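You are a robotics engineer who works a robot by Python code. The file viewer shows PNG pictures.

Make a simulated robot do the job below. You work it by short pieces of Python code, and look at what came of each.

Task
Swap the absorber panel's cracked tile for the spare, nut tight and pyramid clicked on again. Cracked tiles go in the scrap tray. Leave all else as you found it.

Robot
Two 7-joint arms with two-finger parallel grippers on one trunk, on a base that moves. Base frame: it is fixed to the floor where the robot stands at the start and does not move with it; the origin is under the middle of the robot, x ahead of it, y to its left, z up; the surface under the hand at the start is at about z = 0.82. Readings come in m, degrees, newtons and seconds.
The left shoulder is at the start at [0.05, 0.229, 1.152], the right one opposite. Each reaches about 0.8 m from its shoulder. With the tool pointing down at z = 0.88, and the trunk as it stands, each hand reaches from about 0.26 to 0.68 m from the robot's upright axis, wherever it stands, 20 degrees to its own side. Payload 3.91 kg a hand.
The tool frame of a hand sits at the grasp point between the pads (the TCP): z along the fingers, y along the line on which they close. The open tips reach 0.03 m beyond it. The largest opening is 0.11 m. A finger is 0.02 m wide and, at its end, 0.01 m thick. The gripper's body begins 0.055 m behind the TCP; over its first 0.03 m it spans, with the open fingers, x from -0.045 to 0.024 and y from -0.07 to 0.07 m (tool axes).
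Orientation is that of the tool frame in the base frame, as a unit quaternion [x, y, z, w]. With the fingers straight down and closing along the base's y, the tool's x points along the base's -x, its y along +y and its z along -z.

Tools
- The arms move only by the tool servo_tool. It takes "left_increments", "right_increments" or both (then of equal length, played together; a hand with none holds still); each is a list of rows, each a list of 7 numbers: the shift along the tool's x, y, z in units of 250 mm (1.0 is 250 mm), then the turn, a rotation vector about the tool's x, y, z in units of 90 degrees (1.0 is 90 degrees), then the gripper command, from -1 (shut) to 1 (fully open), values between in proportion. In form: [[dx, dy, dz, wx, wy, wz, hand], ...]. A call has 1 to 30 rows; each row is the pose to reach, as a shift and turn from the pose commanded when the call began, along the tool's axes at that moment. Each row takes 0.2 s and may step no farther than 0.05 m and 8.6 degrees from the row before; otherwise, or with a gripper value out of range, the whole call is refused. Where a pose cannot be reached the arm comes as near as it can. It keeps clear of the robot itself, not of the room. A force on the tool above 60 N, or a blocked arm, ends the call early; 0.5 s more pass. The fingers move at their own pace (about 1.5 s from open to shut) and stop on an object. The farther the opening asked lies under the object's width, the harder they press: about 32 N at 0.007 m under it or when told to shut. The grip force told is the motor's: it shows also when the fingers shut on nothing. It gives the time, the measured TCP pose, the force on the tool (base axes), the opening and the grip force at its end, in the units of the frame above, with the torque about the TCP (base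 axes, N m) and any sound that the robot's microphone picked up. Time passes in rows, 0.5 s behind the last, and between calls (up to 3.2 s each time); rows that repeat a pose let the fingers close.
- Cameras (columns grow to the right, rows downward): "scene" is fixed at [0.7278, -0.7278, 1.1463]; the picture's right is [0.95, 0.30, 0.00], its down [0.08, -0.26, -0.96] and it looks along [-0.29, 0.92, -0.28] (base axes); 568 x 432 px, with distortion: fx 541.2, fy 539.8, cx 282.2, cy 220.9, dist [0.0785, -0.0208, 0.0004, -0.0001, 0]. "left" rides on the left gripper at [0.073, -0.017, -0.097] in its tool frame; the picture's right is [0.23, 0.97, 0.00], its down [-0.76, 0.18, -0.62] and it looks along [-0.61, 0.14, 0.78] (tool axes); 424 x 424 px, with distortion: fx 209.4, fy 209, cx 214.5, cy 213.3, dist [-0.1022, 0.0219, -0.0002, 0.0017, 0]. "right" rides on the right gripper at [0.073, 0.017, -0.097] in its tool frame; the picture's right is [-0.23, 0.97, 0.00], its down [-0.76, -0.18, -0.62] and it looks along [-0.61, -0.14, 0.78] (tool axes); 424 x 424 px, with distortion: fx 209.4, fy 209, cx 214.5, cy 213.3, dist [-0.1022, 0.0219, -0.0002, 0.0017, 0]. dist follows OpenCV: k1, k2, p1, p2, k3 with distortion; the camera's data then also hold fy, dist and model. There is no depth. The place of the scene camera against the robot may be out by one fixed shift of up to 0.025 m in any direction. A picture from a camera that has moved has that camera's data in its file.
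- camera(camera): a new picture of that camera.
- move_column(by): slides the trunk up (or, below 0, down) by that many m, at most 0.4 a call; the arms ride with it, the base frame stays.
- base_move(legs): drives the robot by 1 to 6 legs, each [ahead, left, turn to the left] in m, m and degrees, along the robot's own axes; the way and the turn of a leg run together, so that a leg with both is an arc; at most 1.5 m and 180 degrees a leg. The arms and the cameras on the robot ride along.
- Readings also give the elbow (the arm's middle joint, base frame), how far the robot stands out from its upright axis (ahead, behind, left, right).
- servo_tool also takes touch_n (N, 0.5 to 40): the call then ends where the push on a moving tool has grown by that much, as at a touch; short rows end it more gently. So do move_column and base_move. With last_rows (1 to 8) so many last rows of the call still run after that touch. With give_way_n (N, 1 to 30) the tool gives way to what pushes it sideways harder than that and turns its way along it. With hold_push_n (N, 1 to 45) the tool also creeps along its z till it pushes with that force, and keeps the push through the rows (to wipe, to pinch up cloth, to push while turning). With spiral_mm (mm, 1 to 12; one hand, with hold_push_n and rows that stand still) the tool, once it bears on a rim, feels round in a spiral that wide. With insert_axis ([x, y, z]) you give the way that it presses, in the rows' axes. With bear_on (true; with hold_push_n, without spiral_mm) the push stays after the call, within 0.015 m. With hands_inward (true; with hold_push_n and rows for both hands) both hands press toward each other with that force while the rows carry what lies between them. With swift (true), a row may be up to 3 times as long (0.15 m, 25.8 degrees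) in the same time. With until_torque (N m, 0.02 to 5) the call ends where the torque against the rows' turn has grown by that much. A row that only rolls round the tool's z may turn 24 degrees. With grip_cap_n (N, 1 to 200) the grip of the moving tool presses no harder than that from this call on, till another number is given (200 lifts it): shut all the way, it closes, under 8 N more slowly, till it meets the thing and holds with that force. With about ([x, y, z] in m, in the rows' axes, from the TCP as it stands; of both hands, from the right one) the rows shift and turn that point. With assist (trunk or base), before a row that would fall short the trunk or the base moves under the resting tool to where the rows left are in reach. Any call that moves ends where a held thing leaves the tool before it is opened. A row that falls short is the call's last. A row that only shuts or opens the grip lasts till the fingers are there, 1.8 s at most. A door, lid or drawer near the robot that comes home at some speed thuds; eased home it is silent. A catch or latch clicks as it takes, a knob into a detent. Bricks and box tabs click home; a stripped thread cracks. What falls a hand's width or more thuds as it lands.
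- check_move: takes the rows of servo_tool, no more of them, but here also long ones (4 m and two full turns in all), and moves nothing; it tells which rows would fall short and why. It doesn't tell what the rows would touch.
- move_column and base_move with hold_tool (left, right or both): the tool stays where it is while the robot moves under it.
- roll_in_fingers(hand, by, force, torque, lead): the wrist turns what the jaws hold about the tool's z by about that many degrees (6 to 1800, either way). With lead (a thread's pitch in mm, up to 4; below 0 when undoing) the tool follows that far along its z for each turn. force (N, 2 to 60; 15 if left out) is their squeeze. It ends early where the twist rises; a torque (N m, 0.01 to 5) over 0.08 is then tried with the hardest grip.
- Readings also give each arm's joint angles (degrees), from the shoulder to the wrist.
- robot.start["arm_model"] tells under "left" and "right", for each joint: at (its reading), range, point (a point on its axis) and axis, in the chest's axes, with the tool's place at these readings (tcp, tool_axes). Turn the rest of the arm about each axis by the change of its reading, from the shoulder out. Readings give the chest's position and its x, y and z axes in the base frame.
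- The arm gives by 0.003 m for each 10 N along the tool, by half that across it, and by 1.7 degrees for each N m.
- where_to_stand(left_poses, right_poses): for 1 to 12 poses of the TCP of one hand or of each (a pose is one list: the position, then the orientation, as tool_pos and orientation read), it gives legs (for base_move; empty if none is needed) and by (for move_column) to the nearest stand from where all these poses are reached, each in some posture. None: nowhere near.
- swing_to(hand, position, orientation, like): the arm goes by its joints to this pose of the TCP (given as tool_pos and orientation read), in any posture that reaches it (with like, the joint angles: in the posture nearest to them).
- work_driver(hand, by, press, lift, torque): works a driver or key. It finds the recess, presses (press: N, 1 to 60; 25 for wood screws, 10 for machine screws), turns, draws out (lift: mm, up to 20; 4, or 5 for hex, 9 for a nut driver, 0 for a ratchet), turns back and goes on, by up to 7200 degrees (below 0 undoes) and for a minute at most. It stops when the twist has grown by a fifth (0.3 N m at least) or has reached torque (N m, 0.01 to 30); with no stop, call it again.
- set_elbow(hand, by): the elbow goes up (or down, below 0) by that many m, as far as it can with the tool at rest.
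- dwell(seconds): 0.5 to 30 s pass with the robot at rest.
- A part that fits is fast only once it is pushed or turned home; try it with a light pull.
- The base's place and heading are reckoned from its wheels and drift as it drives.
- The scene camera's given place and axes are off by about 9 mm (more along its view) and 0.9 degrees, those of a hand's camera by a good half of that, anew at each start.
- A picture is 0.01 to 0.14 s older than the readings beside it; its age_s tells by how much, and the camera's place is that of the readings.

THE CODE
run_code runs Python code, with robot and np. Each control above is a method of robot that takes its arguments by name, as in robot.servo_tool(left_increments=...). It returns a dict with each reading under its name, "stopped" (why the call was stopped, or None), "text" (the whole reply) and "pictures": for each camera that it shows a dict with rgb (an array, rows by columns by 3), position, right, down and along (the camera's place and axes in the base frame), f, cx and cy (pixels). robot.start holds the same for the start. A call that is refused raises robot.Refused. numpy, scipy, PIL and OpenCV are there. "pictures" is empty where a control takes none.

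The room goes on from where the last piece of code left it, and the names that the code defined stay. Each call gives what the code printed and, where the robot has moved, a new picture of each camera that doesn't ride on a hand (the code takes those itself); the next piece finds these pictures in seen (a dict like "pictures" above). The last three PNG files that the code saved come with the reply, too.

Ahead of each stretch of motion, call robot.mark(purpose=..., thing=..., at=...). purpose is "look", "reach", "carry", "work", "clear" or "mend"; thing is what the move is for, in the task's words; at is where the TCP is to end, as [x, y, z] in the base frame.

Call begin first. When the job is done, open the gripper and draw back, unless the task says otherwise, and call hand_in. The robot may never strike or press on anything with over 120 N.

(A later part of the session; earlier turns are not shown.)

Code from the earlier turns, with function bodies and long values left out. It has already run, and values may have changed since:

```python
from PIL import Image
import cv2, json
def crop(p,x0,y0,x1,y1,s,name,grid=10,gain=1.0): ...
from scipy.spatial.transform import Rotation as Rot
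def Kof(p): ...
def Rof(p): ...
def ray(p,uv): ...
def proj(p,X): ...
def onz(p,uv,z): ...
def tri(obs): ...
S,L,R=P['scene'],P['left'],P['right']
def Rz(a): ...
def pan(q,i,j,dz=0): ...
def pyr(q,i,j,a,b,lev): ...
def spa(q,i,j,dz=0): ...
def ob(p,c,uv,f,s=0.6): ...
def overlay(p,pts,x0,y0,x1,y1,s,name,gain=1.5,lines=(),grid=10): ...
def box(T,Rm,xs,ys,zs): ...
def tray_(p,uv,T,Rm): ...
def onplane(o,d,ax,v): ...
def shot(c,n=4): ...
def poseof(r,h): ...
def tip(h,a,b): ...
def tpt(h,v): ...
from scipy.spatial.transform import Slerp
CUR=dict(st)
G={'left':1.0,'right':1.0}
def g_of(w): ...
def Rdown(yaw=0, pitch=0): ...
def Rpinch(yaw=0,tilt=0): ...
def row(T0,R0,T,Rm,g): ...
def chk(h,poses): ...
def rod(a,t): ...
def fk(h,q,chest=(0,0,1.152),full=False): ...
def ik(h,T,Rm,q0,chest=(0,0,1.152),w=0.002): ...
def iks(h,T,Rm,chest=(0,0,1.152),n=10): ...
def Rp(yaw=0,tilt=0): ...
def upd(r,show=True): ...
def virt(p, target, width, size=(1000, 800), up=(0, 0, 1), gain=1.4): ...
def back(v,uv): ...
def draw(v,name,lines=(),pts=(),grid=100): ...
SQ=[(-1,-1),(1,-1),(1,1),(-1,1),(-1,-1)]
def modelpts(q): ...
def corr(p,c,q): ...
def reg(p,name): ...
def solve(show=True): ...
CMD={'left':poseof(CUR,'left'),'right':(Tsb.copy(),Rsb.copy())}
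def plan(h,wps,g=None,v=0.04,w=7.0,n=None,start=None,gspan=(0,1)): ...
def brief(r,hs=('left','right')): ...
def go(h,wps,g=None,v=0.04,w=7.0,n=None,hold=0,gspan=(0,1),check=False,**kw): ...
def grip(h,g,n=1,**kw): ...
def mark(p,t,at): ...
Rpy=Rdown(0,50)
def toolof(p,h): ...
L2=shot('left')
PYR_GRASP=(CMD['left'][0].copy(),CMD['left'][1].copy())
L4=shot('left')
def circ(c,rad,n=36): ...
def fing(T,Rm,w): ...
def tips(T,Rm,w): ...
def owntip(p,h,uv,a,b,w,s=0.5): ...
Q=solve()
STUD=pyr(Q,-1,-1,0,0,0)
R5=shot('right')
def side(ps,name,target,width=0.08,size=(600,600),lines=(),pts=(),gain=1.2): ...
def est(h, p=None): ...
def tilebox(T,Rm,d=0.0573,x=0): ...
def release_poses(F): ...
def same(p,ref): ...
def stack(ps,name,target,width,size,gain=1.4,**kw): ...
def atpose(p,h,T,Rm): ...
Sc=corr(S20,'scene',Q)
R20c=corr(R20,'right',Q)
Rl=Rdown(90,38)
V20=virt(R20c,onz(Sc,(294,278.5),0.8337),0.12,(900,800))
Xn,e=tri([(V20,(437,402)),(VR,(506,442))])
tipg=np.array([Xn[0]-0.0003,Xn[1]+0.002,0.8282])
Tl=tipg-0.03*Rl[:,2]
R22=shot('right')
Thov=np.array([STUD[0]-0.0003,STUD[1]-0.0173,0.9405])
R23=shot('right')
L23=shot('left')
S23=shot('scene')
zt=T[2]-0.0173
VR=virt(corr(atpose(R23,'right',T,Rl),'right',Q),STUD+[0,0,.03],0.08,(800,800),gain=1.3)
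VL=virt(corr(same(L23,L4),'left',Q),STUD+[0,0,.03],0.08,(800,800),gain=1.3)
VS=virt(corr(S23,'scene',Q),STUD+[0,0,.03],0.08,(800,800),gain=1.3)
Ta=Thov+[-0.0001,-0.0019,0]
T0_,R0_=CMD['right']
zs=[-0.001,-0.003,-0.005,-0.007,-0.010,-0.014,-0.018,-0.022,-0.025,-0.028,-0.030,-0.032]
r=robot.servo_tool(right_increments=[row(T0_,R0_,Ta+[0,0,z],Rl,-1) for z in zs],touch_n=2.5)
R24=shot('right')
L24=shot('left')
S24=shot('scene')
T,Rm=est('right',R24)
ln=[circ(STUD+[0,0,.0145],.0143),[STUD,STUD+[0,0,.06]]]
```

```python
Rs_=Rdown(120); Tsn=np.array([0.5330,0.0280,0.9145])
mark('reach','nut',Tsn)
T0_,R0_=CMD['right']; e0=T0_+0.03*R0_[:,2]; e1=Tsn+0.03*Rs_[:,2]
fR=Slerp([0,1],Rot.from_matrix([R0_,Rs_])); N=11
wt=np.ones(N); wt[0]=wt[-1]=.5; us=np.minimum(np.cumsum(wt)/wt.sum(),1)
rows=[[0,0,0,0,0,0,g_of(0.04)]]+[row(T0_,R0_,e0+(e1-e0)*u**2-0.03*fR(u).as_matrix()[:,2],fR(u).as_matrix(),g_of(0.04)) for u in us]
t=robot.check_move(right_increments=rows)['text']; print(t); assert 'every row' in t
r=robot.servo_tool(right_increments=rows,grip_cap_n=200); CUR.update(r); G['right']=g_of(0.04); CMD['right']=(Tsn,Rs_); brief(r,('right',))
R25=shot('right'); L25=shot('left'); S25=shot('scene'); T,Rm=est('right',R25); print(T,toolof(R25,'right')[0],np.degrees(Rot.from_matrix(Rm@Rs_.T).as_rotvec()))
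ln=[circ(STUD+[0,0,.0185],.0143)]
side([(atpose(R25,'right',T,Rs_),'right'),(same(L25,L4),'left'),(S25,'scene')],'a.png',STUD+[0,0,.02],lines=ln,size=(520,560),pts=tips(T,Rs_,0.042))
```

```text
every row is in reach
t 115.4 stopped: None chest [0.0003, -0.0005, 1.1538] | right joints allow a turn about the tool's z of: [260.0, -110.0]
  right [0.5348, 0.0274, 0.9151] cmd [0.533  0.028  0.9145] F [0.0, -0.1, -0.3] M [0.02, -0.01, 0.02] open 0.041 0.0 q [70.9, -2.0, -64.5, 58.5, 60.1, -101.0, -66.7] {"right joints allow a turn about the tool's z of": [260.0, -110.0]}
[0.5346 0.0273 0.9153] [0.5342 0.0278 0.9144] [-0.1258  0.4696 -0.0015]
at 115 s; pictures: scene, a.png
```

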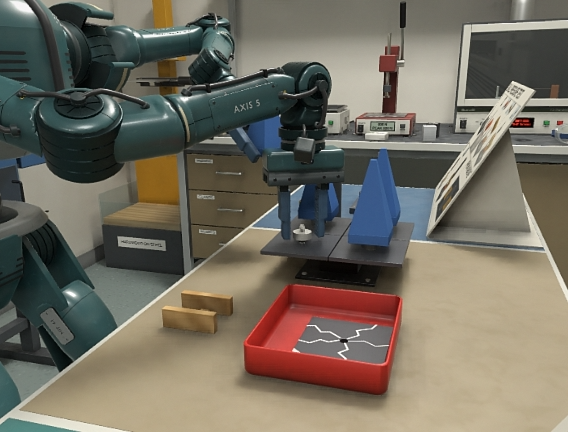

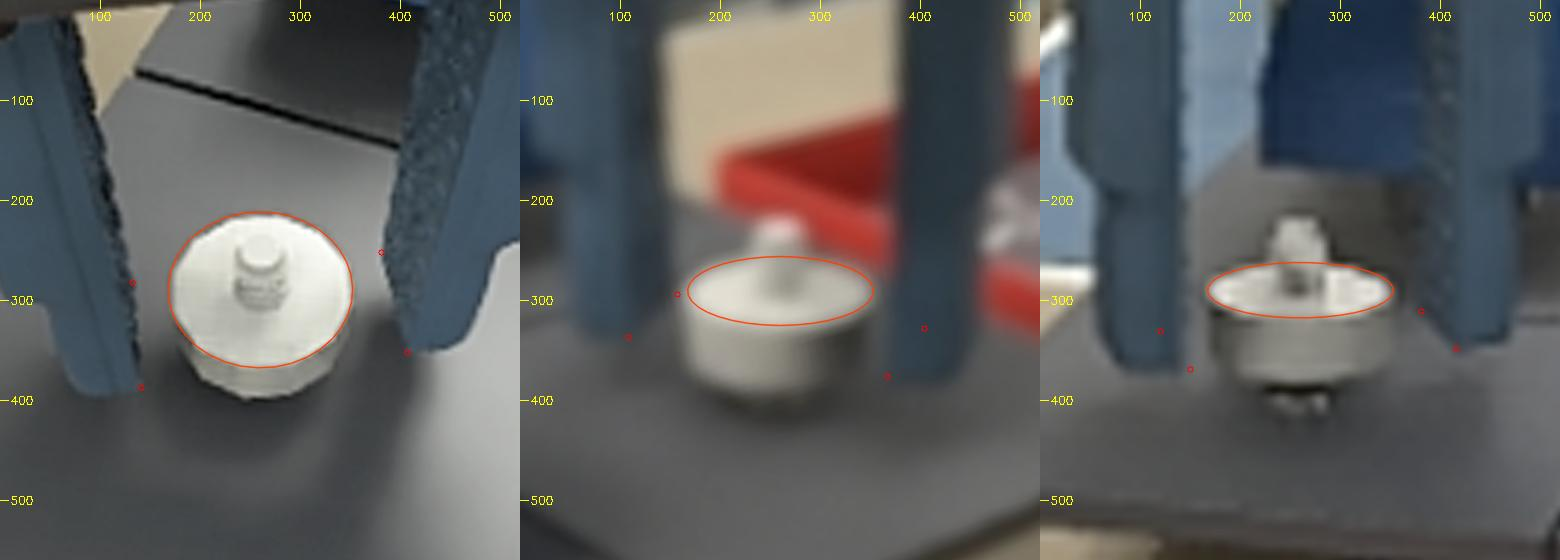

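```python
mark('work','nut',Tsn+[0,0,-0.0042])
r=go('right',[(Tsn+[-0.0009,0.0002,-0.0003],Rs_)],g=-1,n=1,grip_cap_n=15)
r=robot.roll_in_fingers(hand='right',by=1620,force=15,lead=1.25); CUR.update(r); brief(r,('right',))
R26=shot('right'); L26=shot('left'); S26=shot('scene'); T,Rm=est('right',R26); CMD['right']=(T,Rm)
def yawof(Rm): return np.degrees(np.arctan2(-Rm[1,0],-Rm[0,0]))
print(T,toolof(R26,'right')[0],yawof(Rm),Rm[:,2])
ln=[circ(STUD+[0,0,.0145],.0143)]
side([(atpose(R26,'right',T,Rm),'right'),(same(L26,L4),'left'),(S26,'scene')],'a.png',STUD+[0,0,.02],lines=ln,size=(520,560))
```

```text
t 117.1 stopped: None chest [0.0005, -0.0005, 1.1538] | right joints allow a turn about the tool's z of: [260.0, -110.0]
  right [0.5334, 0.0277, 0.9139] cmd [0.5321 0.0282 0.9142] F [0.3, 0.4, -0.3] M [0.0, -0.03, -0.02] open 0.0268 16.1 q [70.8, -1.9, -64.6, 58.9, 59.9, -101.0, -66.3] {"right joints allow a turn about the tool's z of": [260.0, -110.0]}
t 177.4 stopped: it turns too hard, or the strokes slip, at about 0.38 N m chest [0.0003, -0.0005, 1.1533] | fingers rolled: 1307.0 | strokes: 10 | stopped: it turns too hard, or the strokes slip, at about 0.38 N m
  right [0.534, 0.0287, 0.9098] cmd [0.5321 0.0282 0.9142] F [0.0, -0.4, 0.7] M [0.0, 0.02, 0.0] open 0.0423 0.2 q [65.5, -5.2, -54.4, 58.3, 48.2, -105.6, 38.0] {'right_mean force': [-0.17, 0.23, -0.12]}
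[0.5338 0.0281 0.9101] [0.5333 0.0279 0.9089] 11.591320723520168 [-0.0095 -0.005  -0.9999]
at 177 s; pictures: scene, a.png
```

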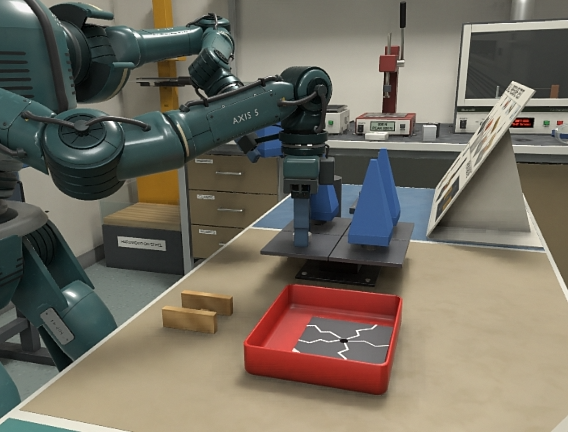

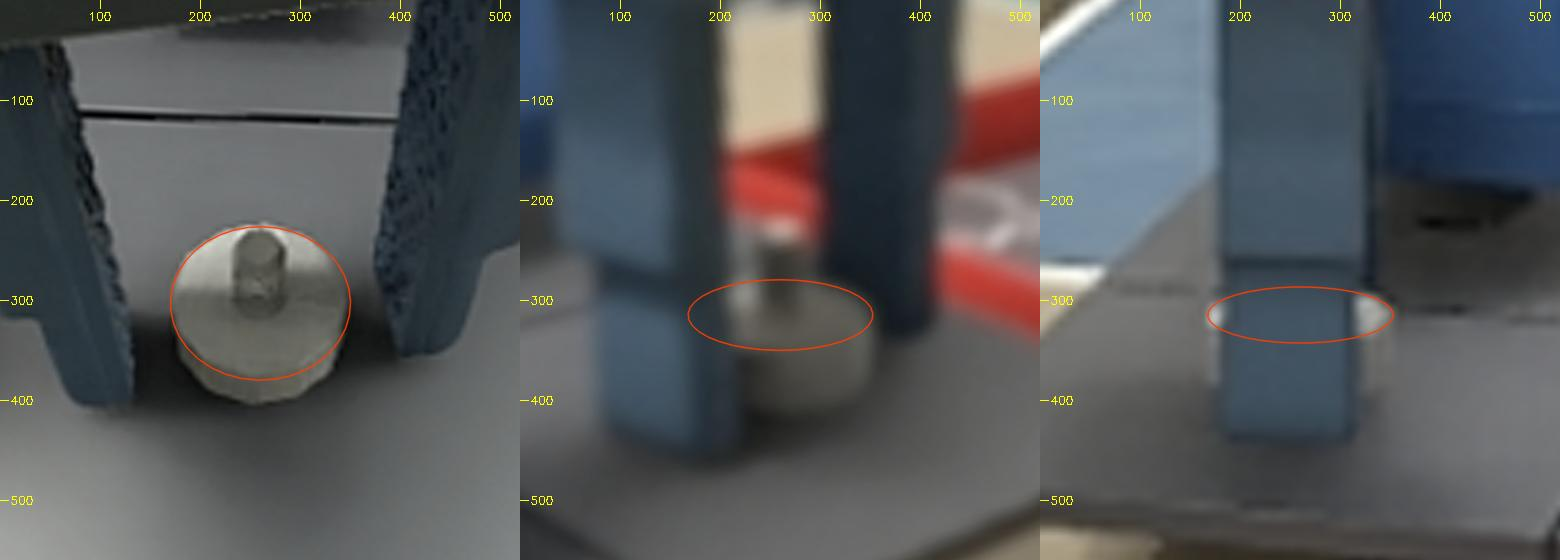

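```python
def topview(p,c0,width,n=700,gain=1.4):
    xs=(np.arange(n)-n/2)*width/n
    Xg,Yg=np.meshgrid(c0[0]+xs,c0[1]-xs); Pw=np.stack([Xg.ravel(),Yg.ravel(),np.full(n*n,c0[2])],1)
    cc=(Pw-p['position'])@Rof(p).T; x=cc[:,0]/cc[:,2]; y=cc[:,1]/cc[:,2]; r2=x*x+y*y; k1,k2,p1,p2,_=p['dist']; s=1+k1*r2+k2*r2*r2
    u=(x*s+2*p1*x*y+p2*(r2+2*x*x))*p['f']+p['cx']; v=(y*s+p1*(r2+2*y*y)+2*p2*x*y)*p['fy']+p['cy']
    im=cv2.remap(p['rgb'],u.reshape(n,n).astype(np.float32),v.reshape(n,n).astype(np.float32),cv2.INTER_CUBIC)
    return np.clip(255*(im/255.)**(1/gain),0,255).astype(np.uint8)
pc=corr(atpose(R26,'right',T,Rm),'right',Q)
a=topview(corr(R5,'right',Q),STUD+[0,0,.0145],0.045); b=topview(pc,STUD+[0,0,.0145],0.045,gain=1.9)
for im in (a,b):
    for k in range(12):
        d=np.array([np.cos(np.radians(30*k)),-np.sin(np.radians(30*k))]); cv2.line(im,tuple((350+250*d).astype(int).tolist()),tuple((350+275*d).astype(int).tolist()),(255,0,0),1)
Image.fromarray(np.hstack([a,b])).save('a.png')
Image.fromarray(topview(pc,STUD,0.15,900)).save('b.png')
```

```text
at 177 s; pictures: a.png, b.png
```

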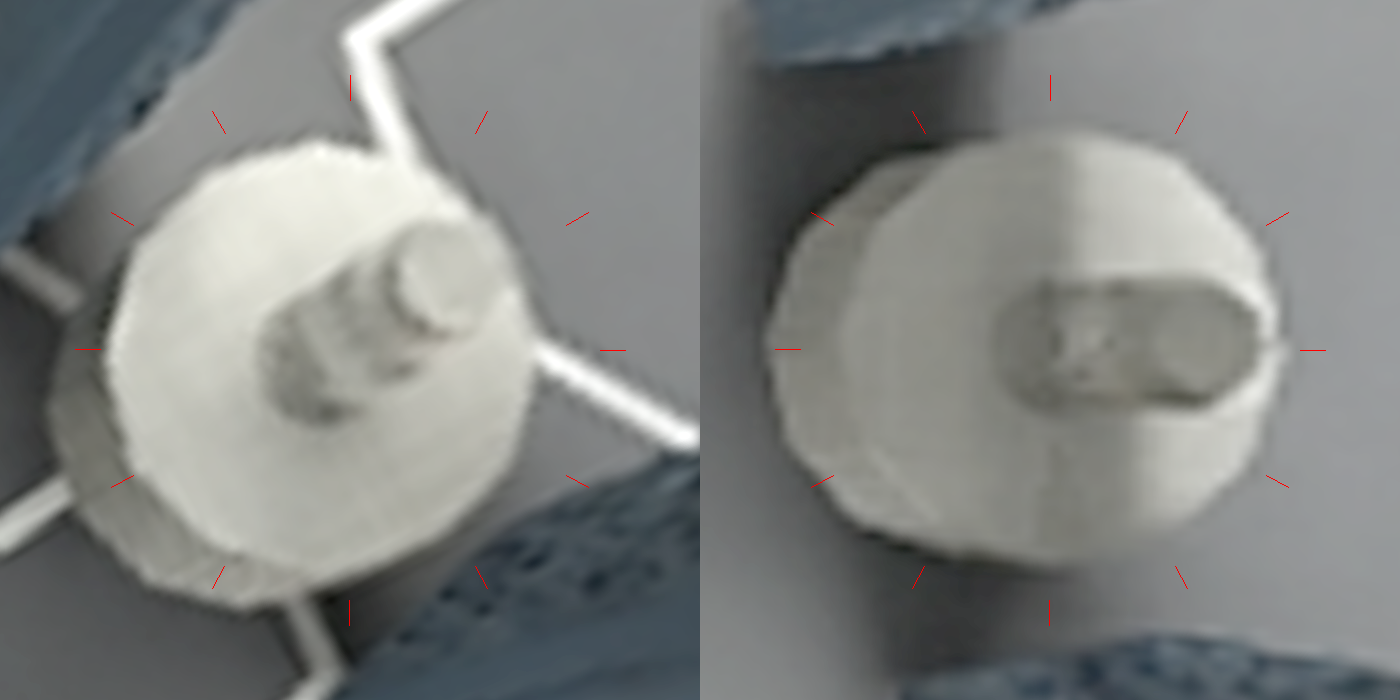

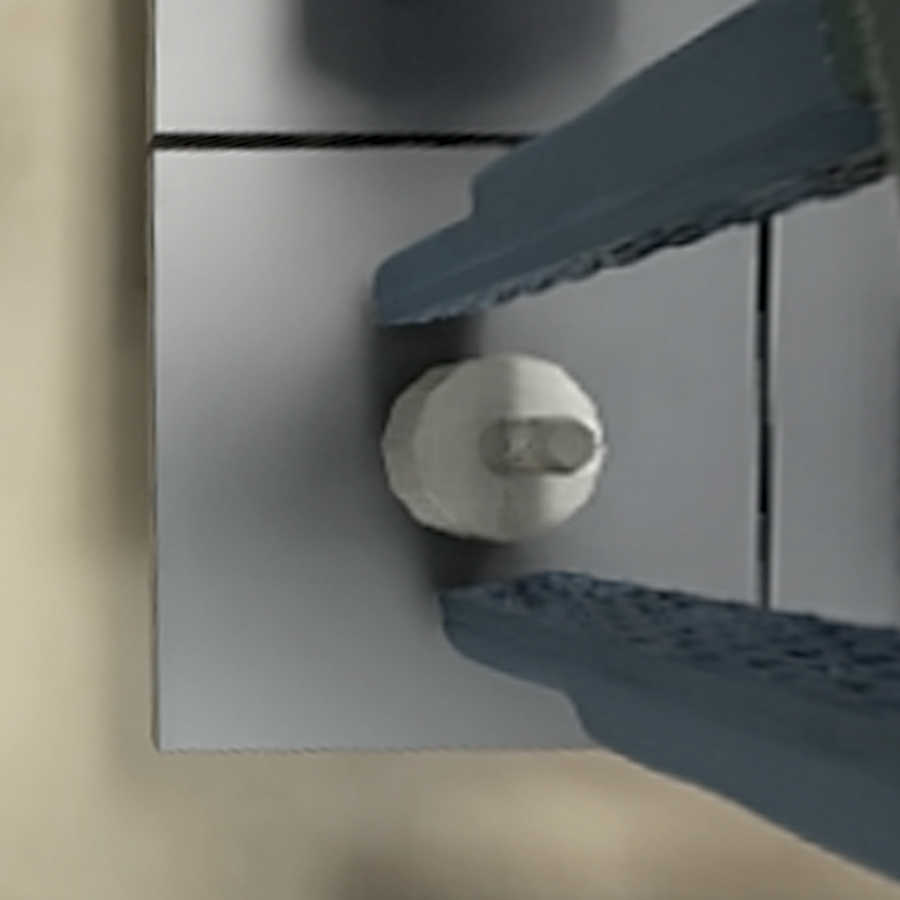

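```python
Tq=np.array([0.5331,0.0280,0.9095]); CMD['right']=(np.array([0.5336,0.028,0.9097]),Rm)
mark('work','nut',Tq)
T0_,R0_=CMD['right']
rows=[row(T0_,R0_,Tq,Rdown(15),g_of(0.031)),row(T0_,R0_,Tq,Rdown(15),-1)]+[row(T0_,R0_,Tq,Rdown(15-0.6*k),-1) for k in range(1,16)]
r=robot.servo_tool(right_increments=rows,grip_cap_n=200,until_torque=0.45); CUR.update(r); G['right']=-1; brief(r,('right',))
R27=shot('right'); T,Rm=est('right',R27); print(T,yawof(Rm))
CMD['right']=(Tq,Rdown(6)) if r['stopped'] is None else (Tq,Rdown(yawof(Rm)))
pc=corr(atpose(R27,'right',T,Rm),'right',Q); c=topview(pc,STUD+[0,0,.0145],0.045,gain=1.9)
Image.fromarray(np.hstack([b,c])).save('a.png')
```

```text
t 181.7 stopped: None chest [0.0001, -0.0004, 1.1533] | right joints allow a turn about the tool's z of: [140.0, -220.0]
  right [0.5332, 0.0278, 0.908] cmd [0.5336 0.028  0.9097] F [-0.1, 0.9, 3.3] M [0.0, 0.05, 0.39] open 0.0262 31.9 q [64.5, -4.9, -53.5, 59.8, 46.9, -105.7, 42.8] {"right joints allow a turn about the tool's z of": [140.0, -220.0]}
[0.5329 0.0277 0.909 ] 6.9954533421121985
at 182 s; pictures: scene, a.png
```

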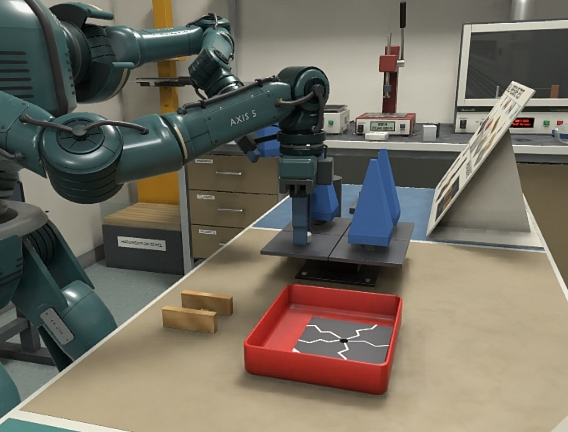

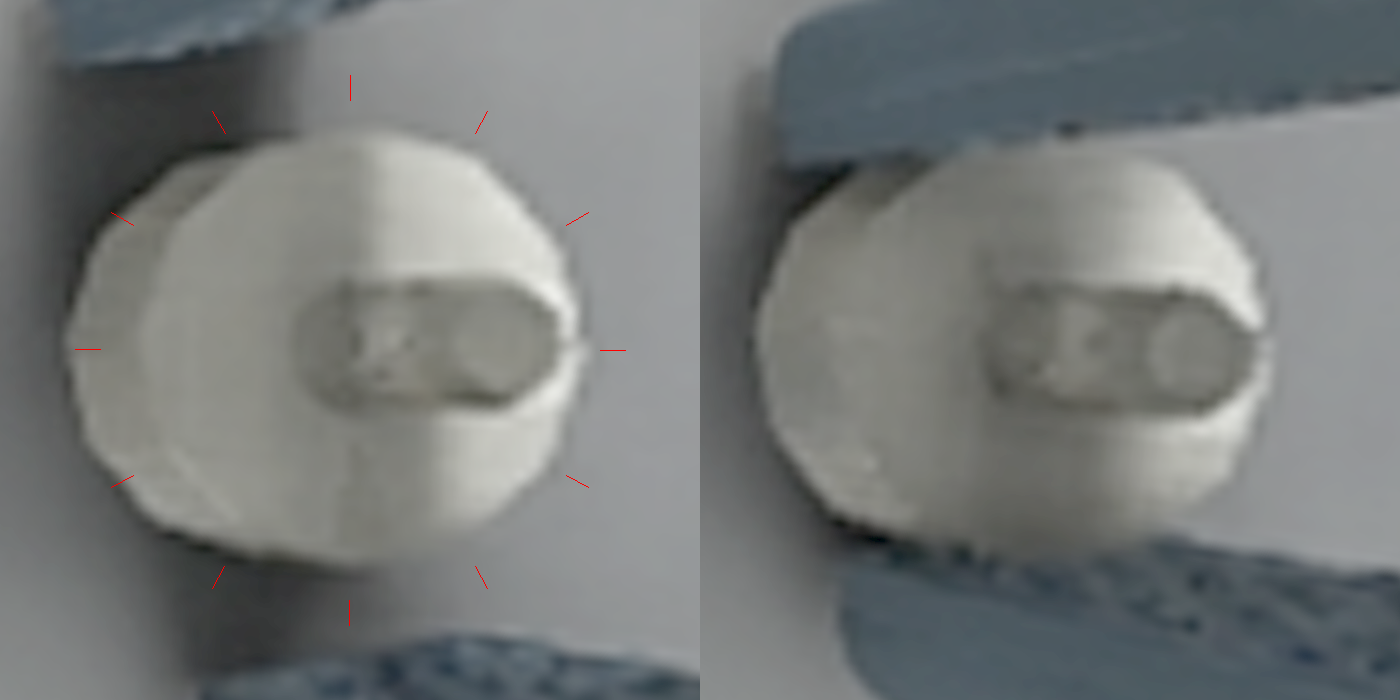

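```python
mark('work','nut',Tq)
T0_,R0_=CMD['right']
rows=[row(T0_,R0_,Tq,Rdown(6-1.0*k),-1) for k in range(1,13)]
r=robot.servo_tool(right_increments=rows,until_torque=0.17); CUR.update(r); brief(r,('right',))
R28=shot('right'); T,Rm=est('right',R28); print(T,yawof(Rm))
CMD['right']=(Tq,Rdown(-6)) if r['stopped'] is None else (Tq,Rdown(yawof(Rm)))
pc=corr(atpose(R28,'right',T,Rm),'right',Q); d=topview(pc,STUD+[0,0,.0145],0.045,gain=1.9)
Image.fromarray(np.hstack([c,d])).save('a.png')
```

```text
t 185.6 stopped: None chest [0.0003, -0.0005, 1.1533] | right joints allow a turn about the tool's z of: [130.0, -230.0]
  right [0.5327, 0.028, 0.908] cmd [0.5331 0.028  0.9095] F [-1.0, -0.7, -0.3] M [0.02, 0.0, 0.46] open 0.0267 32.0 q [63.6, -5.6, -51.6, 59.8, 44.8, -106.7, 54.0] {"right joints allow a turn about the tool's z of": [130.0, -230.0]}
[0.5324 0.0276 0.9088] -4.929331640353906
at 186 s; pictures: scene, a.png
```

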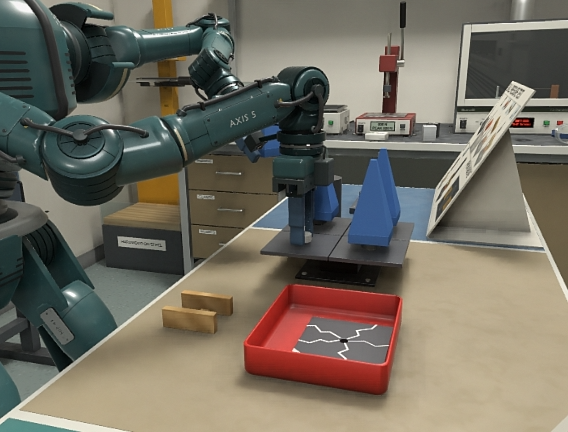

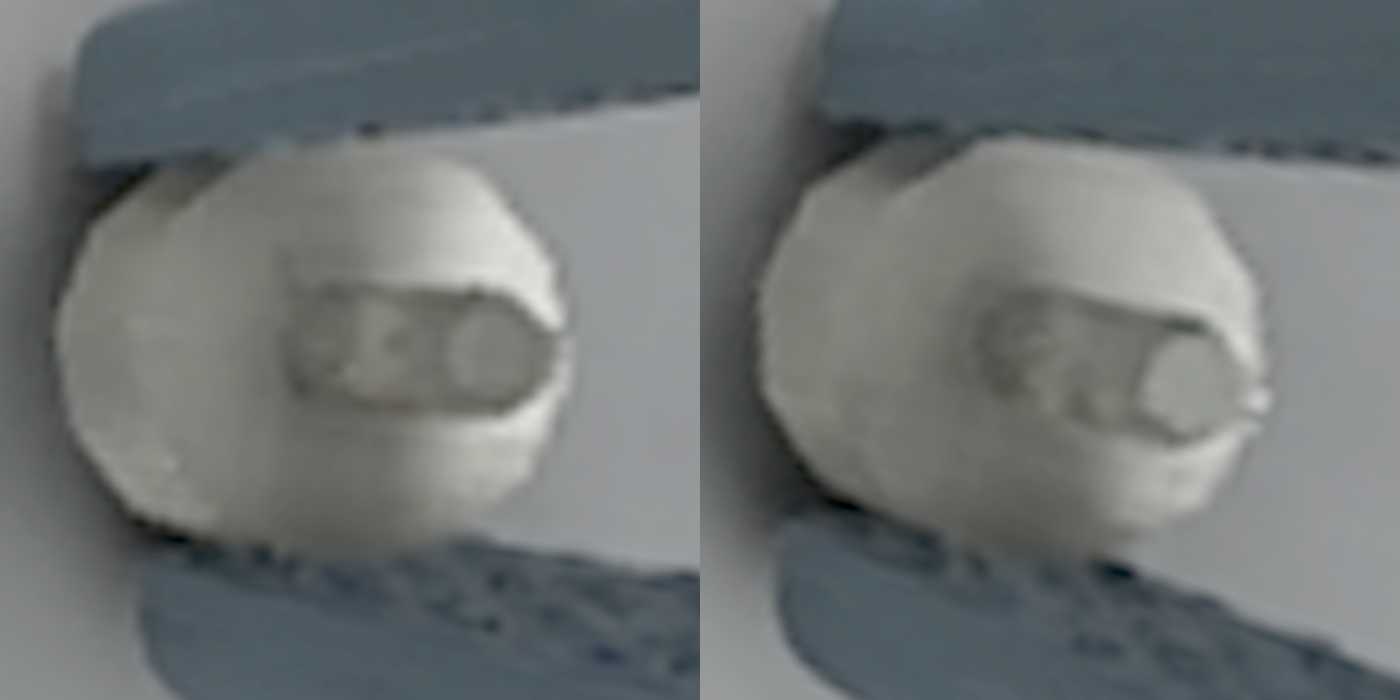

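```python
mark('work','nut',Tq)
T0_,R0_=CMD['right']
rows=[row(T0_,R0_,Tq,Rdown(-6-3.0*k),-1) for k in range(1,9)]
r=robot.servo_tool(right_increments=rows,until_torque=0.15); CUR.update(r); brief(r,('right',))
R29=shot('right'); T,Rm=est('right',R29); print(T,yawof(Rm))
CMD['right']=(Tq,Rdown(-30)) if r['stopped'] is None else (Tq,Rdown(yawof(Rm)))
pc=corr(atpose(R29,'right',T,Rm),'right',Q); e_=topview(pc,STUD+[0,0,.0145],0.045,gain=1.9)
Image.fromarray(np.hstack([d,e_])).save('a.png')
Image.fromarray(topview(pc,STUD,0.15,800)).save('b.png')
```

```text
t 187.4 stopped: None chest [0.0001, -0.0006, 1.1533] | right joints allow a turn about the tool's z of: [110.0, -260.0]
  right [0.5334, 0.0281, 0.9079] cmd [0.5331 0.028  0.9095] F [-1.0, -0.9, 0.2] M [0.02, 0.0, 0.36] open 0.0263 32.3 q [62.0, -7.3, -47.6, 59.1, 40.1, -108.3, 75.9] {"right joints allow a turn about the tool's z of": [110.0, -260.0]}
[0.5331 0.0274 0.909 ] -28.962169055503168
at 187 s; pictures: scene, a.png, b.png
```

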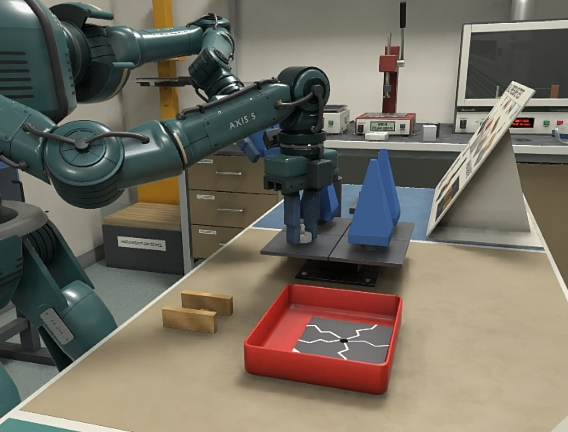

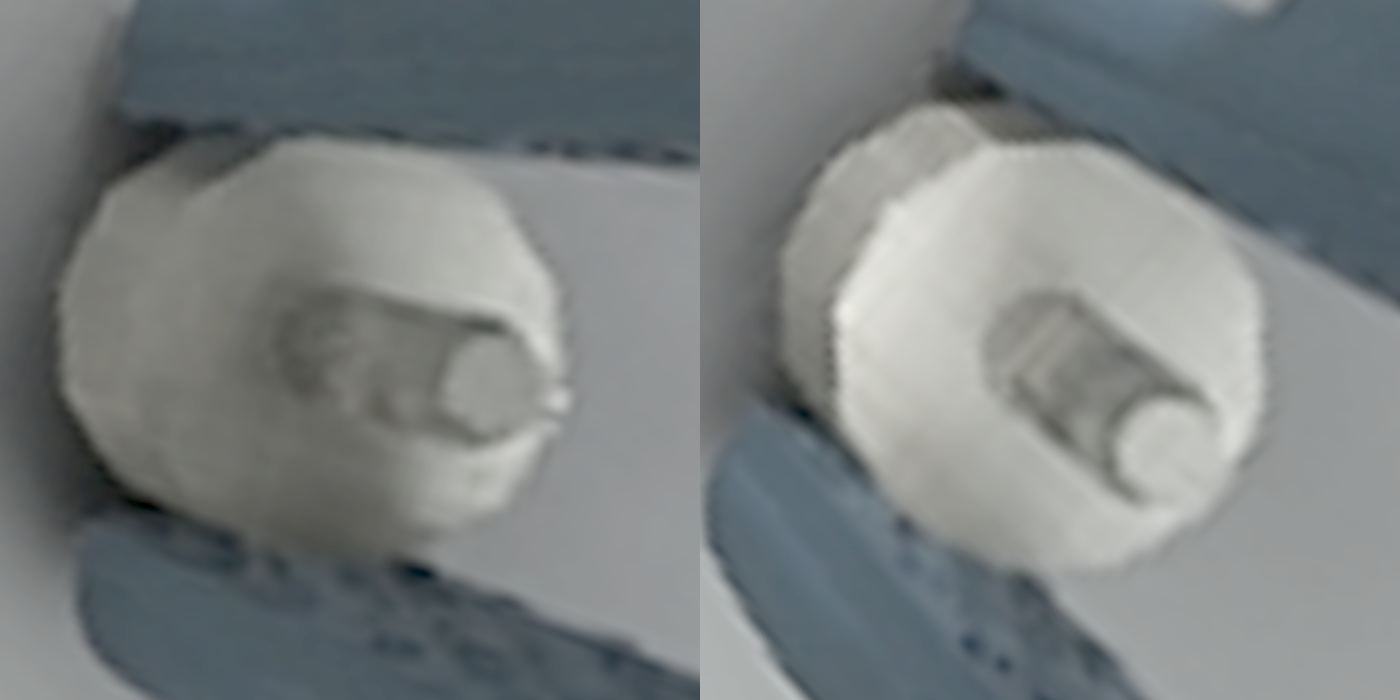

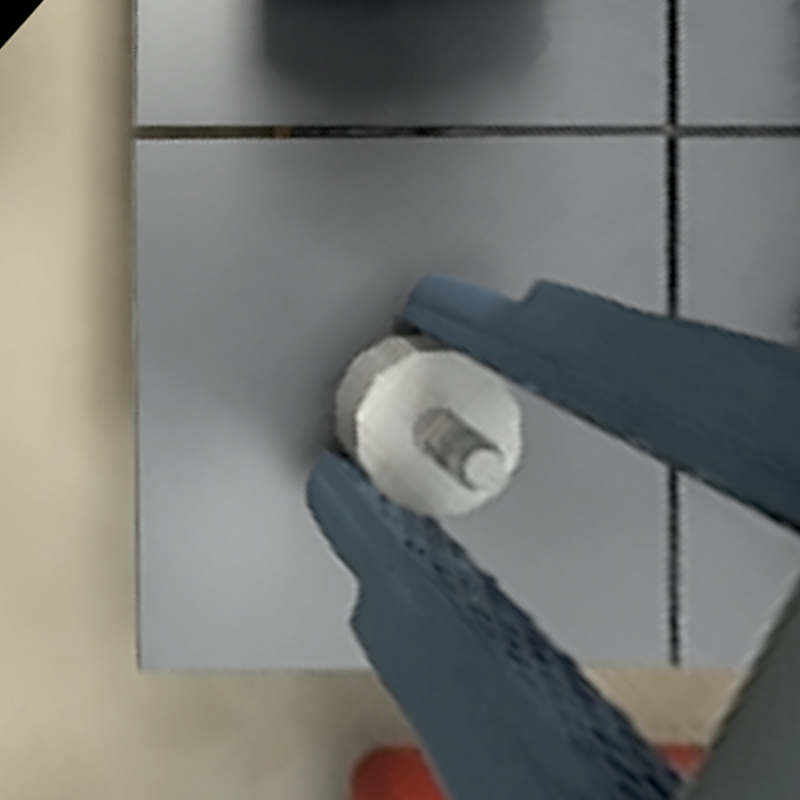

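```python
REST=(np.array([0.44,-0.15,0.96]),Rdown(40,30))
rw=[(Tq+[0,0,0.04],Rdown(-22)),((0.505,-0.04,0.965),Rdown(10,12)),REST]
G['right']=g_of(0.042)
rrows,rend,rg=plan('right',rw,g=1.0,v=0.025,w=6,gspan=(0.35,1))
Hov=PYR_GRASP[0]+[0,0,0.021]
lrows,lend,_=plan('left',[((0.455,0.055,0.975),Rdown(-8,50)),(Hov+[-0.012,0,0.022],Rpy),(Hov,Rpy)],v=0.024,w=5)
dl=9
lrows=[[0,0,0,0,0,0,-1]]*dl+lrows; n=max(len(lrows),len(rrows))
rrows=rrows+[rrows[-1]]*(n-len(rrows)); lrows=lrows+[lrows[-1]]*(n-len(lrows))
t=robot.check_move(left_increments=lrows,right_increments=rrows)['text']; print(n,t); assert 'every row' in t
mark('clear','nut',REST[0]); grip('right',g_of(0.042))
mark('carry','pyramid',PYR_GRASP[0])
r=robot.servo_tool(left_increments=lrows,right_increments=rrows); CUR.update(r); CMD['left']=lend;CMD['right']=rend;G['right']=rg; brief(r)
R30=shot('right'); L30=shot('left'); S30=shot('scene'); T,Rm=est('left',L30); print(T,toolof(L30,'left')[0],np.degrees(Rot.from_matrix(Rm@Rpy.T).as_rotvec()))
def pyrlines(dz,q=None):
    q=q or Q; d=np.array([0,0,dz]); Ls=[[pyr(q,-1,-1,a,b,l)+d for a,b in SQ] for l in('zb','zs')]
    for a,b in SQ[:4]: Ls.append([pyr(q,-1,-1,a,b,'zb')+d,pyr(q,-1,-1,a,b,'zs')+d,pyr(q,-1,-1,a*.145,b*.145,'zt')+d])
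    return Ls+[[STUD,STUD+[0,0,.04]]]
VL=virt(corr(atpose(L30,'left',T,Rpy),'left',Q),STUD+[0,0,.03],0.11,(1100,750),gain=1.4); draw(VL,'a.png',lines=pyrlines(0.0197))
side([(S,'scene')],'b.png',STUD+[0,0,.07],width=0.11,size=(660,1000),lines=pyrlines(0)); i0=np.array(Image.open('b.png'))
side([(S30,'scene')],'b.png',STUD+[0,0,.07],width=0.11,size=(660,1000),lines=pyrlines(0.0197)); Image.fromarray(np.hstack([i0,np.array(Image.open('b.png'))])).save('b.png')
side([(R30,'right')],'c.png',STUD+[0,0,.07],width=0.16,size=(800,850),lines=pyrlines(0.0197))
```

```text
19 every row is in reach
t 187.9 stopped: None chest [0.0003, -0.0005, 1.1533] | right joints allow a turn about the tool's z of: [110.0, -260.0]
  right [0.5336, 0.028, 0.908] cmd [0.5331 0.028  0.9095] F [-0.2, 0.0, -0.3] M [-0.03, 0.01, -0.01] open 0.0423 0.0 q [62.0, -7.3, -47.5, 59.2, 40.0, -108.3, 76.4] {'right_mean force': [-0.49, -0.23, -0.01], "right joints allow a turn about the tool's z of": [110.0, -260.0]}
t 192.1 stopped: None chest [0.0004, -0.0005, 1.1533] | left joints allow a turn about the tool's z of: [130.0, -270.0] | right joints allow a turn about the tool's z of: [170.0, -200.0]
  left [0.5235, 0.0267, 0.929] cmd [0.5221 0.0276 0.9278] F [0.8, -1.6, 0.2] M [0.01, -0.03, 0.02] open 0.0551 32.1 q [91.8, 18.3, -110.8, 106.3, -146.3, 76.2, -75.6] {"left joints allow a turn about the tool's z of": [130.0, -270.0]}
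  right [0.4398, -0.1498, 0.9606] cmd [ 0.44 -0.15  0.96] F [-1.1, 0.5, 0.1] M [-0.02, 0.02, -0.01] open 0.1097 0.0 q [54.6, 51.8, -54.4, 124.8, 63.8, -79.5, 23.2] {"right joints allow a turn about the tool's z of": [170.0, -200.0]}
[0.5239 0.0271 0.9293] [0.5243 0.0277 0.9286] [ 0.0484 -0.1584 -0.1038]
at 192 s; pictures: scene, a.png, b.png, c.png
```

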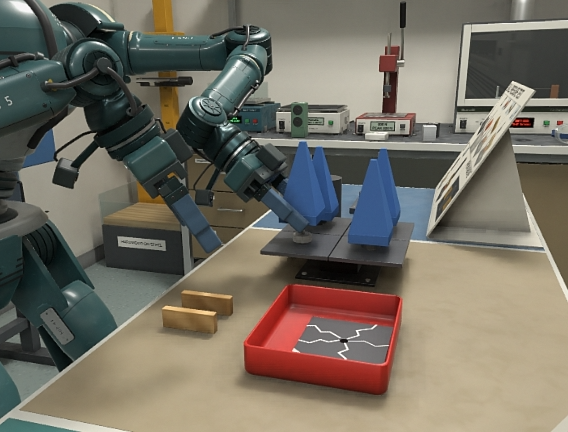

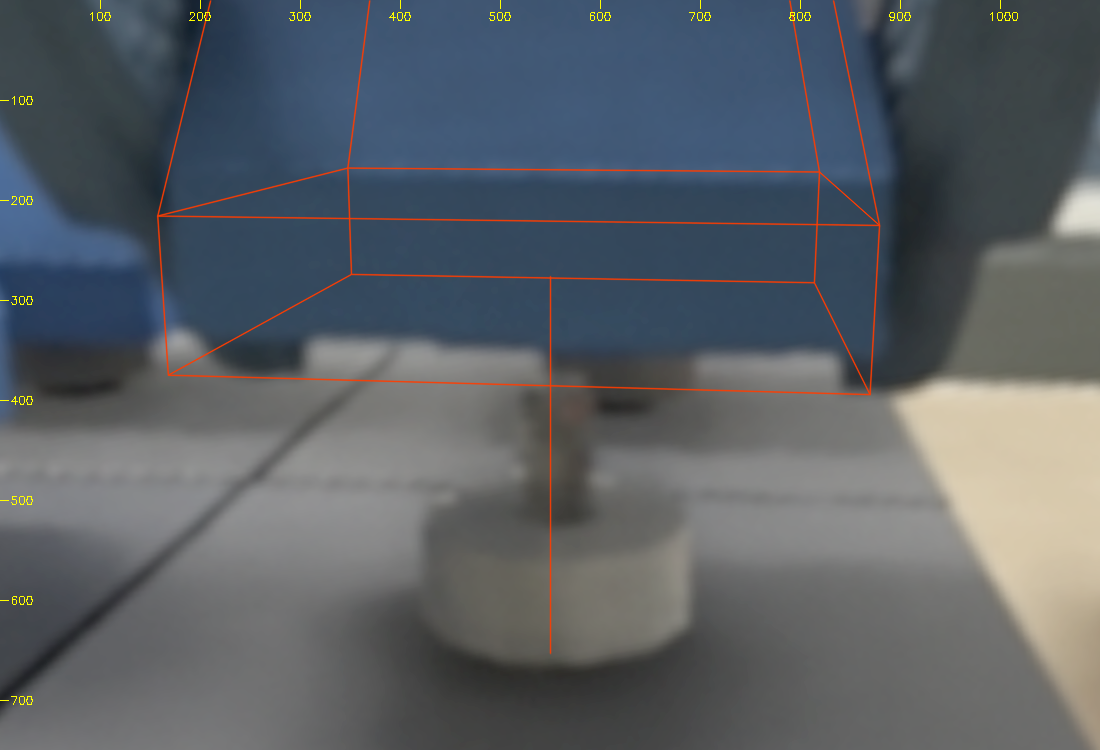

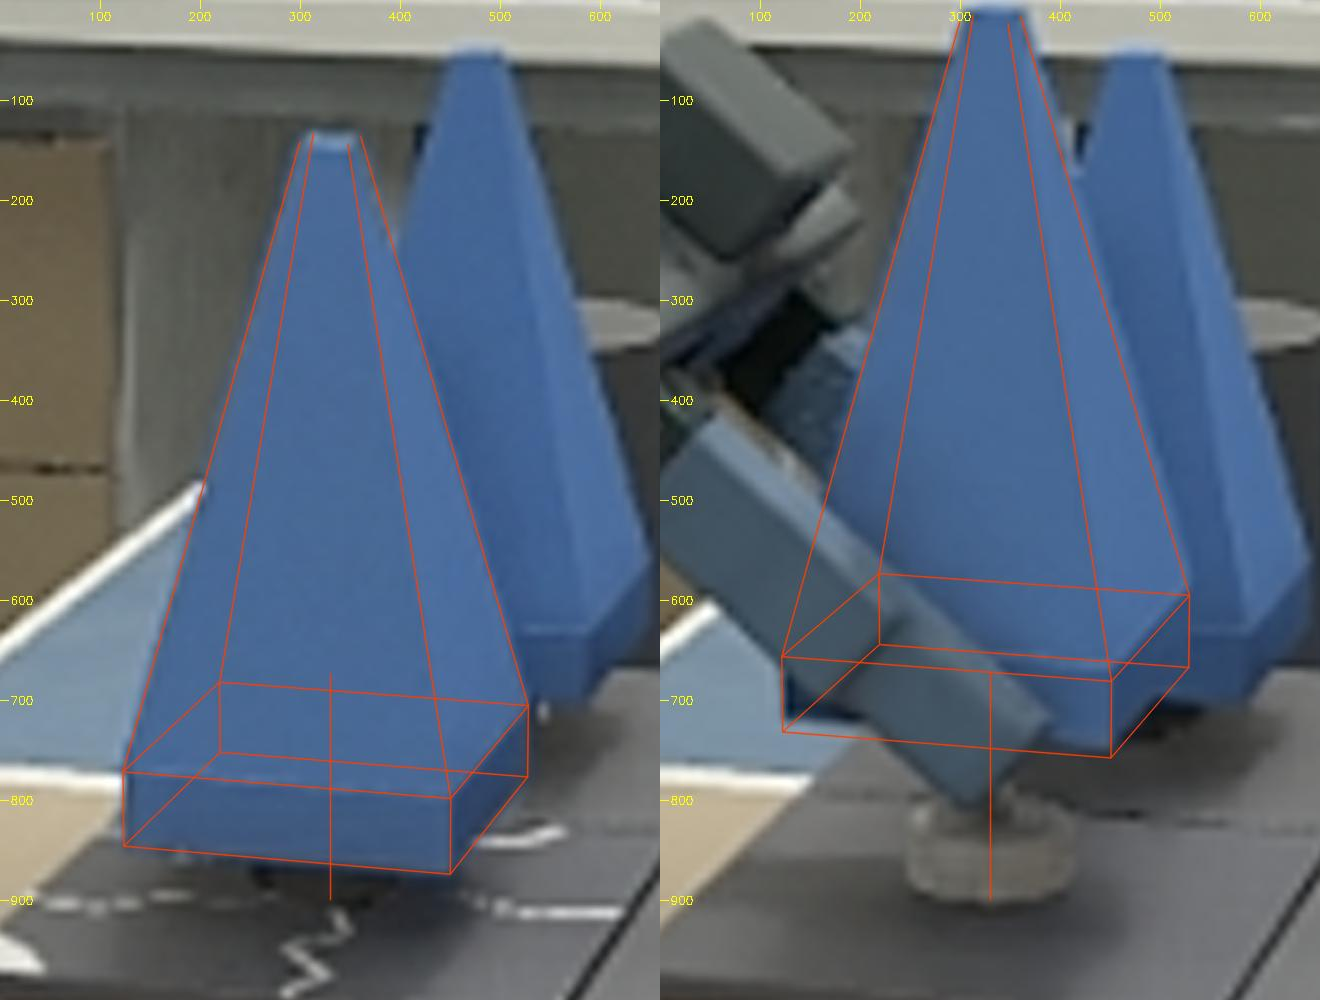

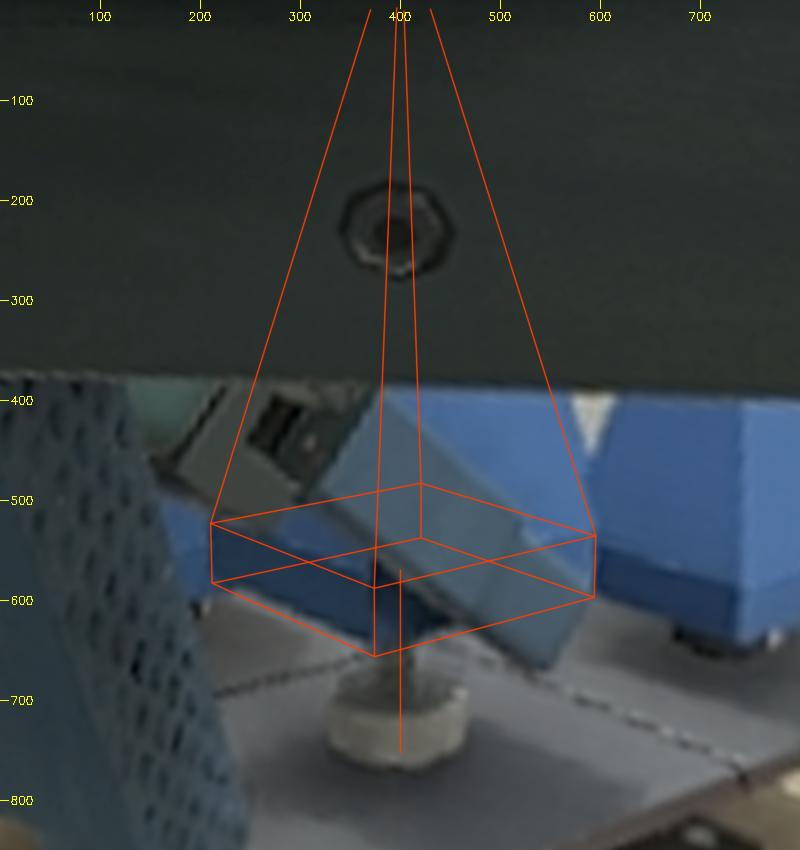

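```python
Tb=Hov+[-0.0004,0,0]
mark('work','pyramid',Tb+[0,0,-0.023])
T0_,R0_=CMD['left']
zs=[-0.003,-0.007,-0.010,-0.013,-0.016,-0.018,-0.020,-0.0215,-0.023,-0.024,-0.025,-0.026]
r=robot.servo_tool(left_increments=[row(T0_,R0_,Tb+[0,0,z],Rpy,-1) for z in zs],touch_n=16); CUR.update(r)
CMD['left']=(Tb+[0,0,zs[-1]],Rpy); brief(r,('left',))
R31=shot('right'); L31=shot('left'); S31=shot('scene'); T,Rm=est('left',L31); print(T,toolof(L31,'left')[0],np.degrees(Rot.from_matrix(Rm@Rpy.T).as_rotvec()))
if r['stopped']: CMD['left']=(np.array([Tb[0],Tb[1],T[2]-0.001]),Rpy)
stack([(L2,'left'),(same(L31,L2),'left')],'a.png',STUD+[0,0,.016],0.11,(1100,480))
side([(S31,'scene')],'b.png',STUD+[0,0,.07],width=0.11,size=(660,1000),lines=pyrlines(0)); Image.fromarray(np.hstack([i0,np.array(Image.open('b.png'))])).save('b.png')
```

```text
t 194.3 stopped: stopped in row 9 (left hand): the force on the tool changed by as much as was asked; the commanded pose now lies on the row's line, as far along as the tool got chest [-0.0004, 0.0005, 1.1508] | left joints allow a turn about the tool's z of: [130.0, -270.0] | stopped in row 9 (left hand): the force on the tool changed by as much as was asked; the commanded pose now lies on the row's line, as far along as the tool got
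  left [0.522, 0.0258, 0.9194] cmd [0.5217 0.0276 0.9018] F [0.3, 0.6, 2.4] M [0.03, 0.01, -0.01] open 0.0551 31.7 q [90.5, 17.7, -111.6, 106.0, -148.7, 76.3, -74.1] {"left joints allow a turn about the tool's z of": [130.0, -270.0]}
[0.5217 0.0253 0.9186] [0.5215 0.0247 0.918 ] [-0.1593 -0.9267 -0.2007]
at 194 s; pictures: scene, a.png, b.png
```

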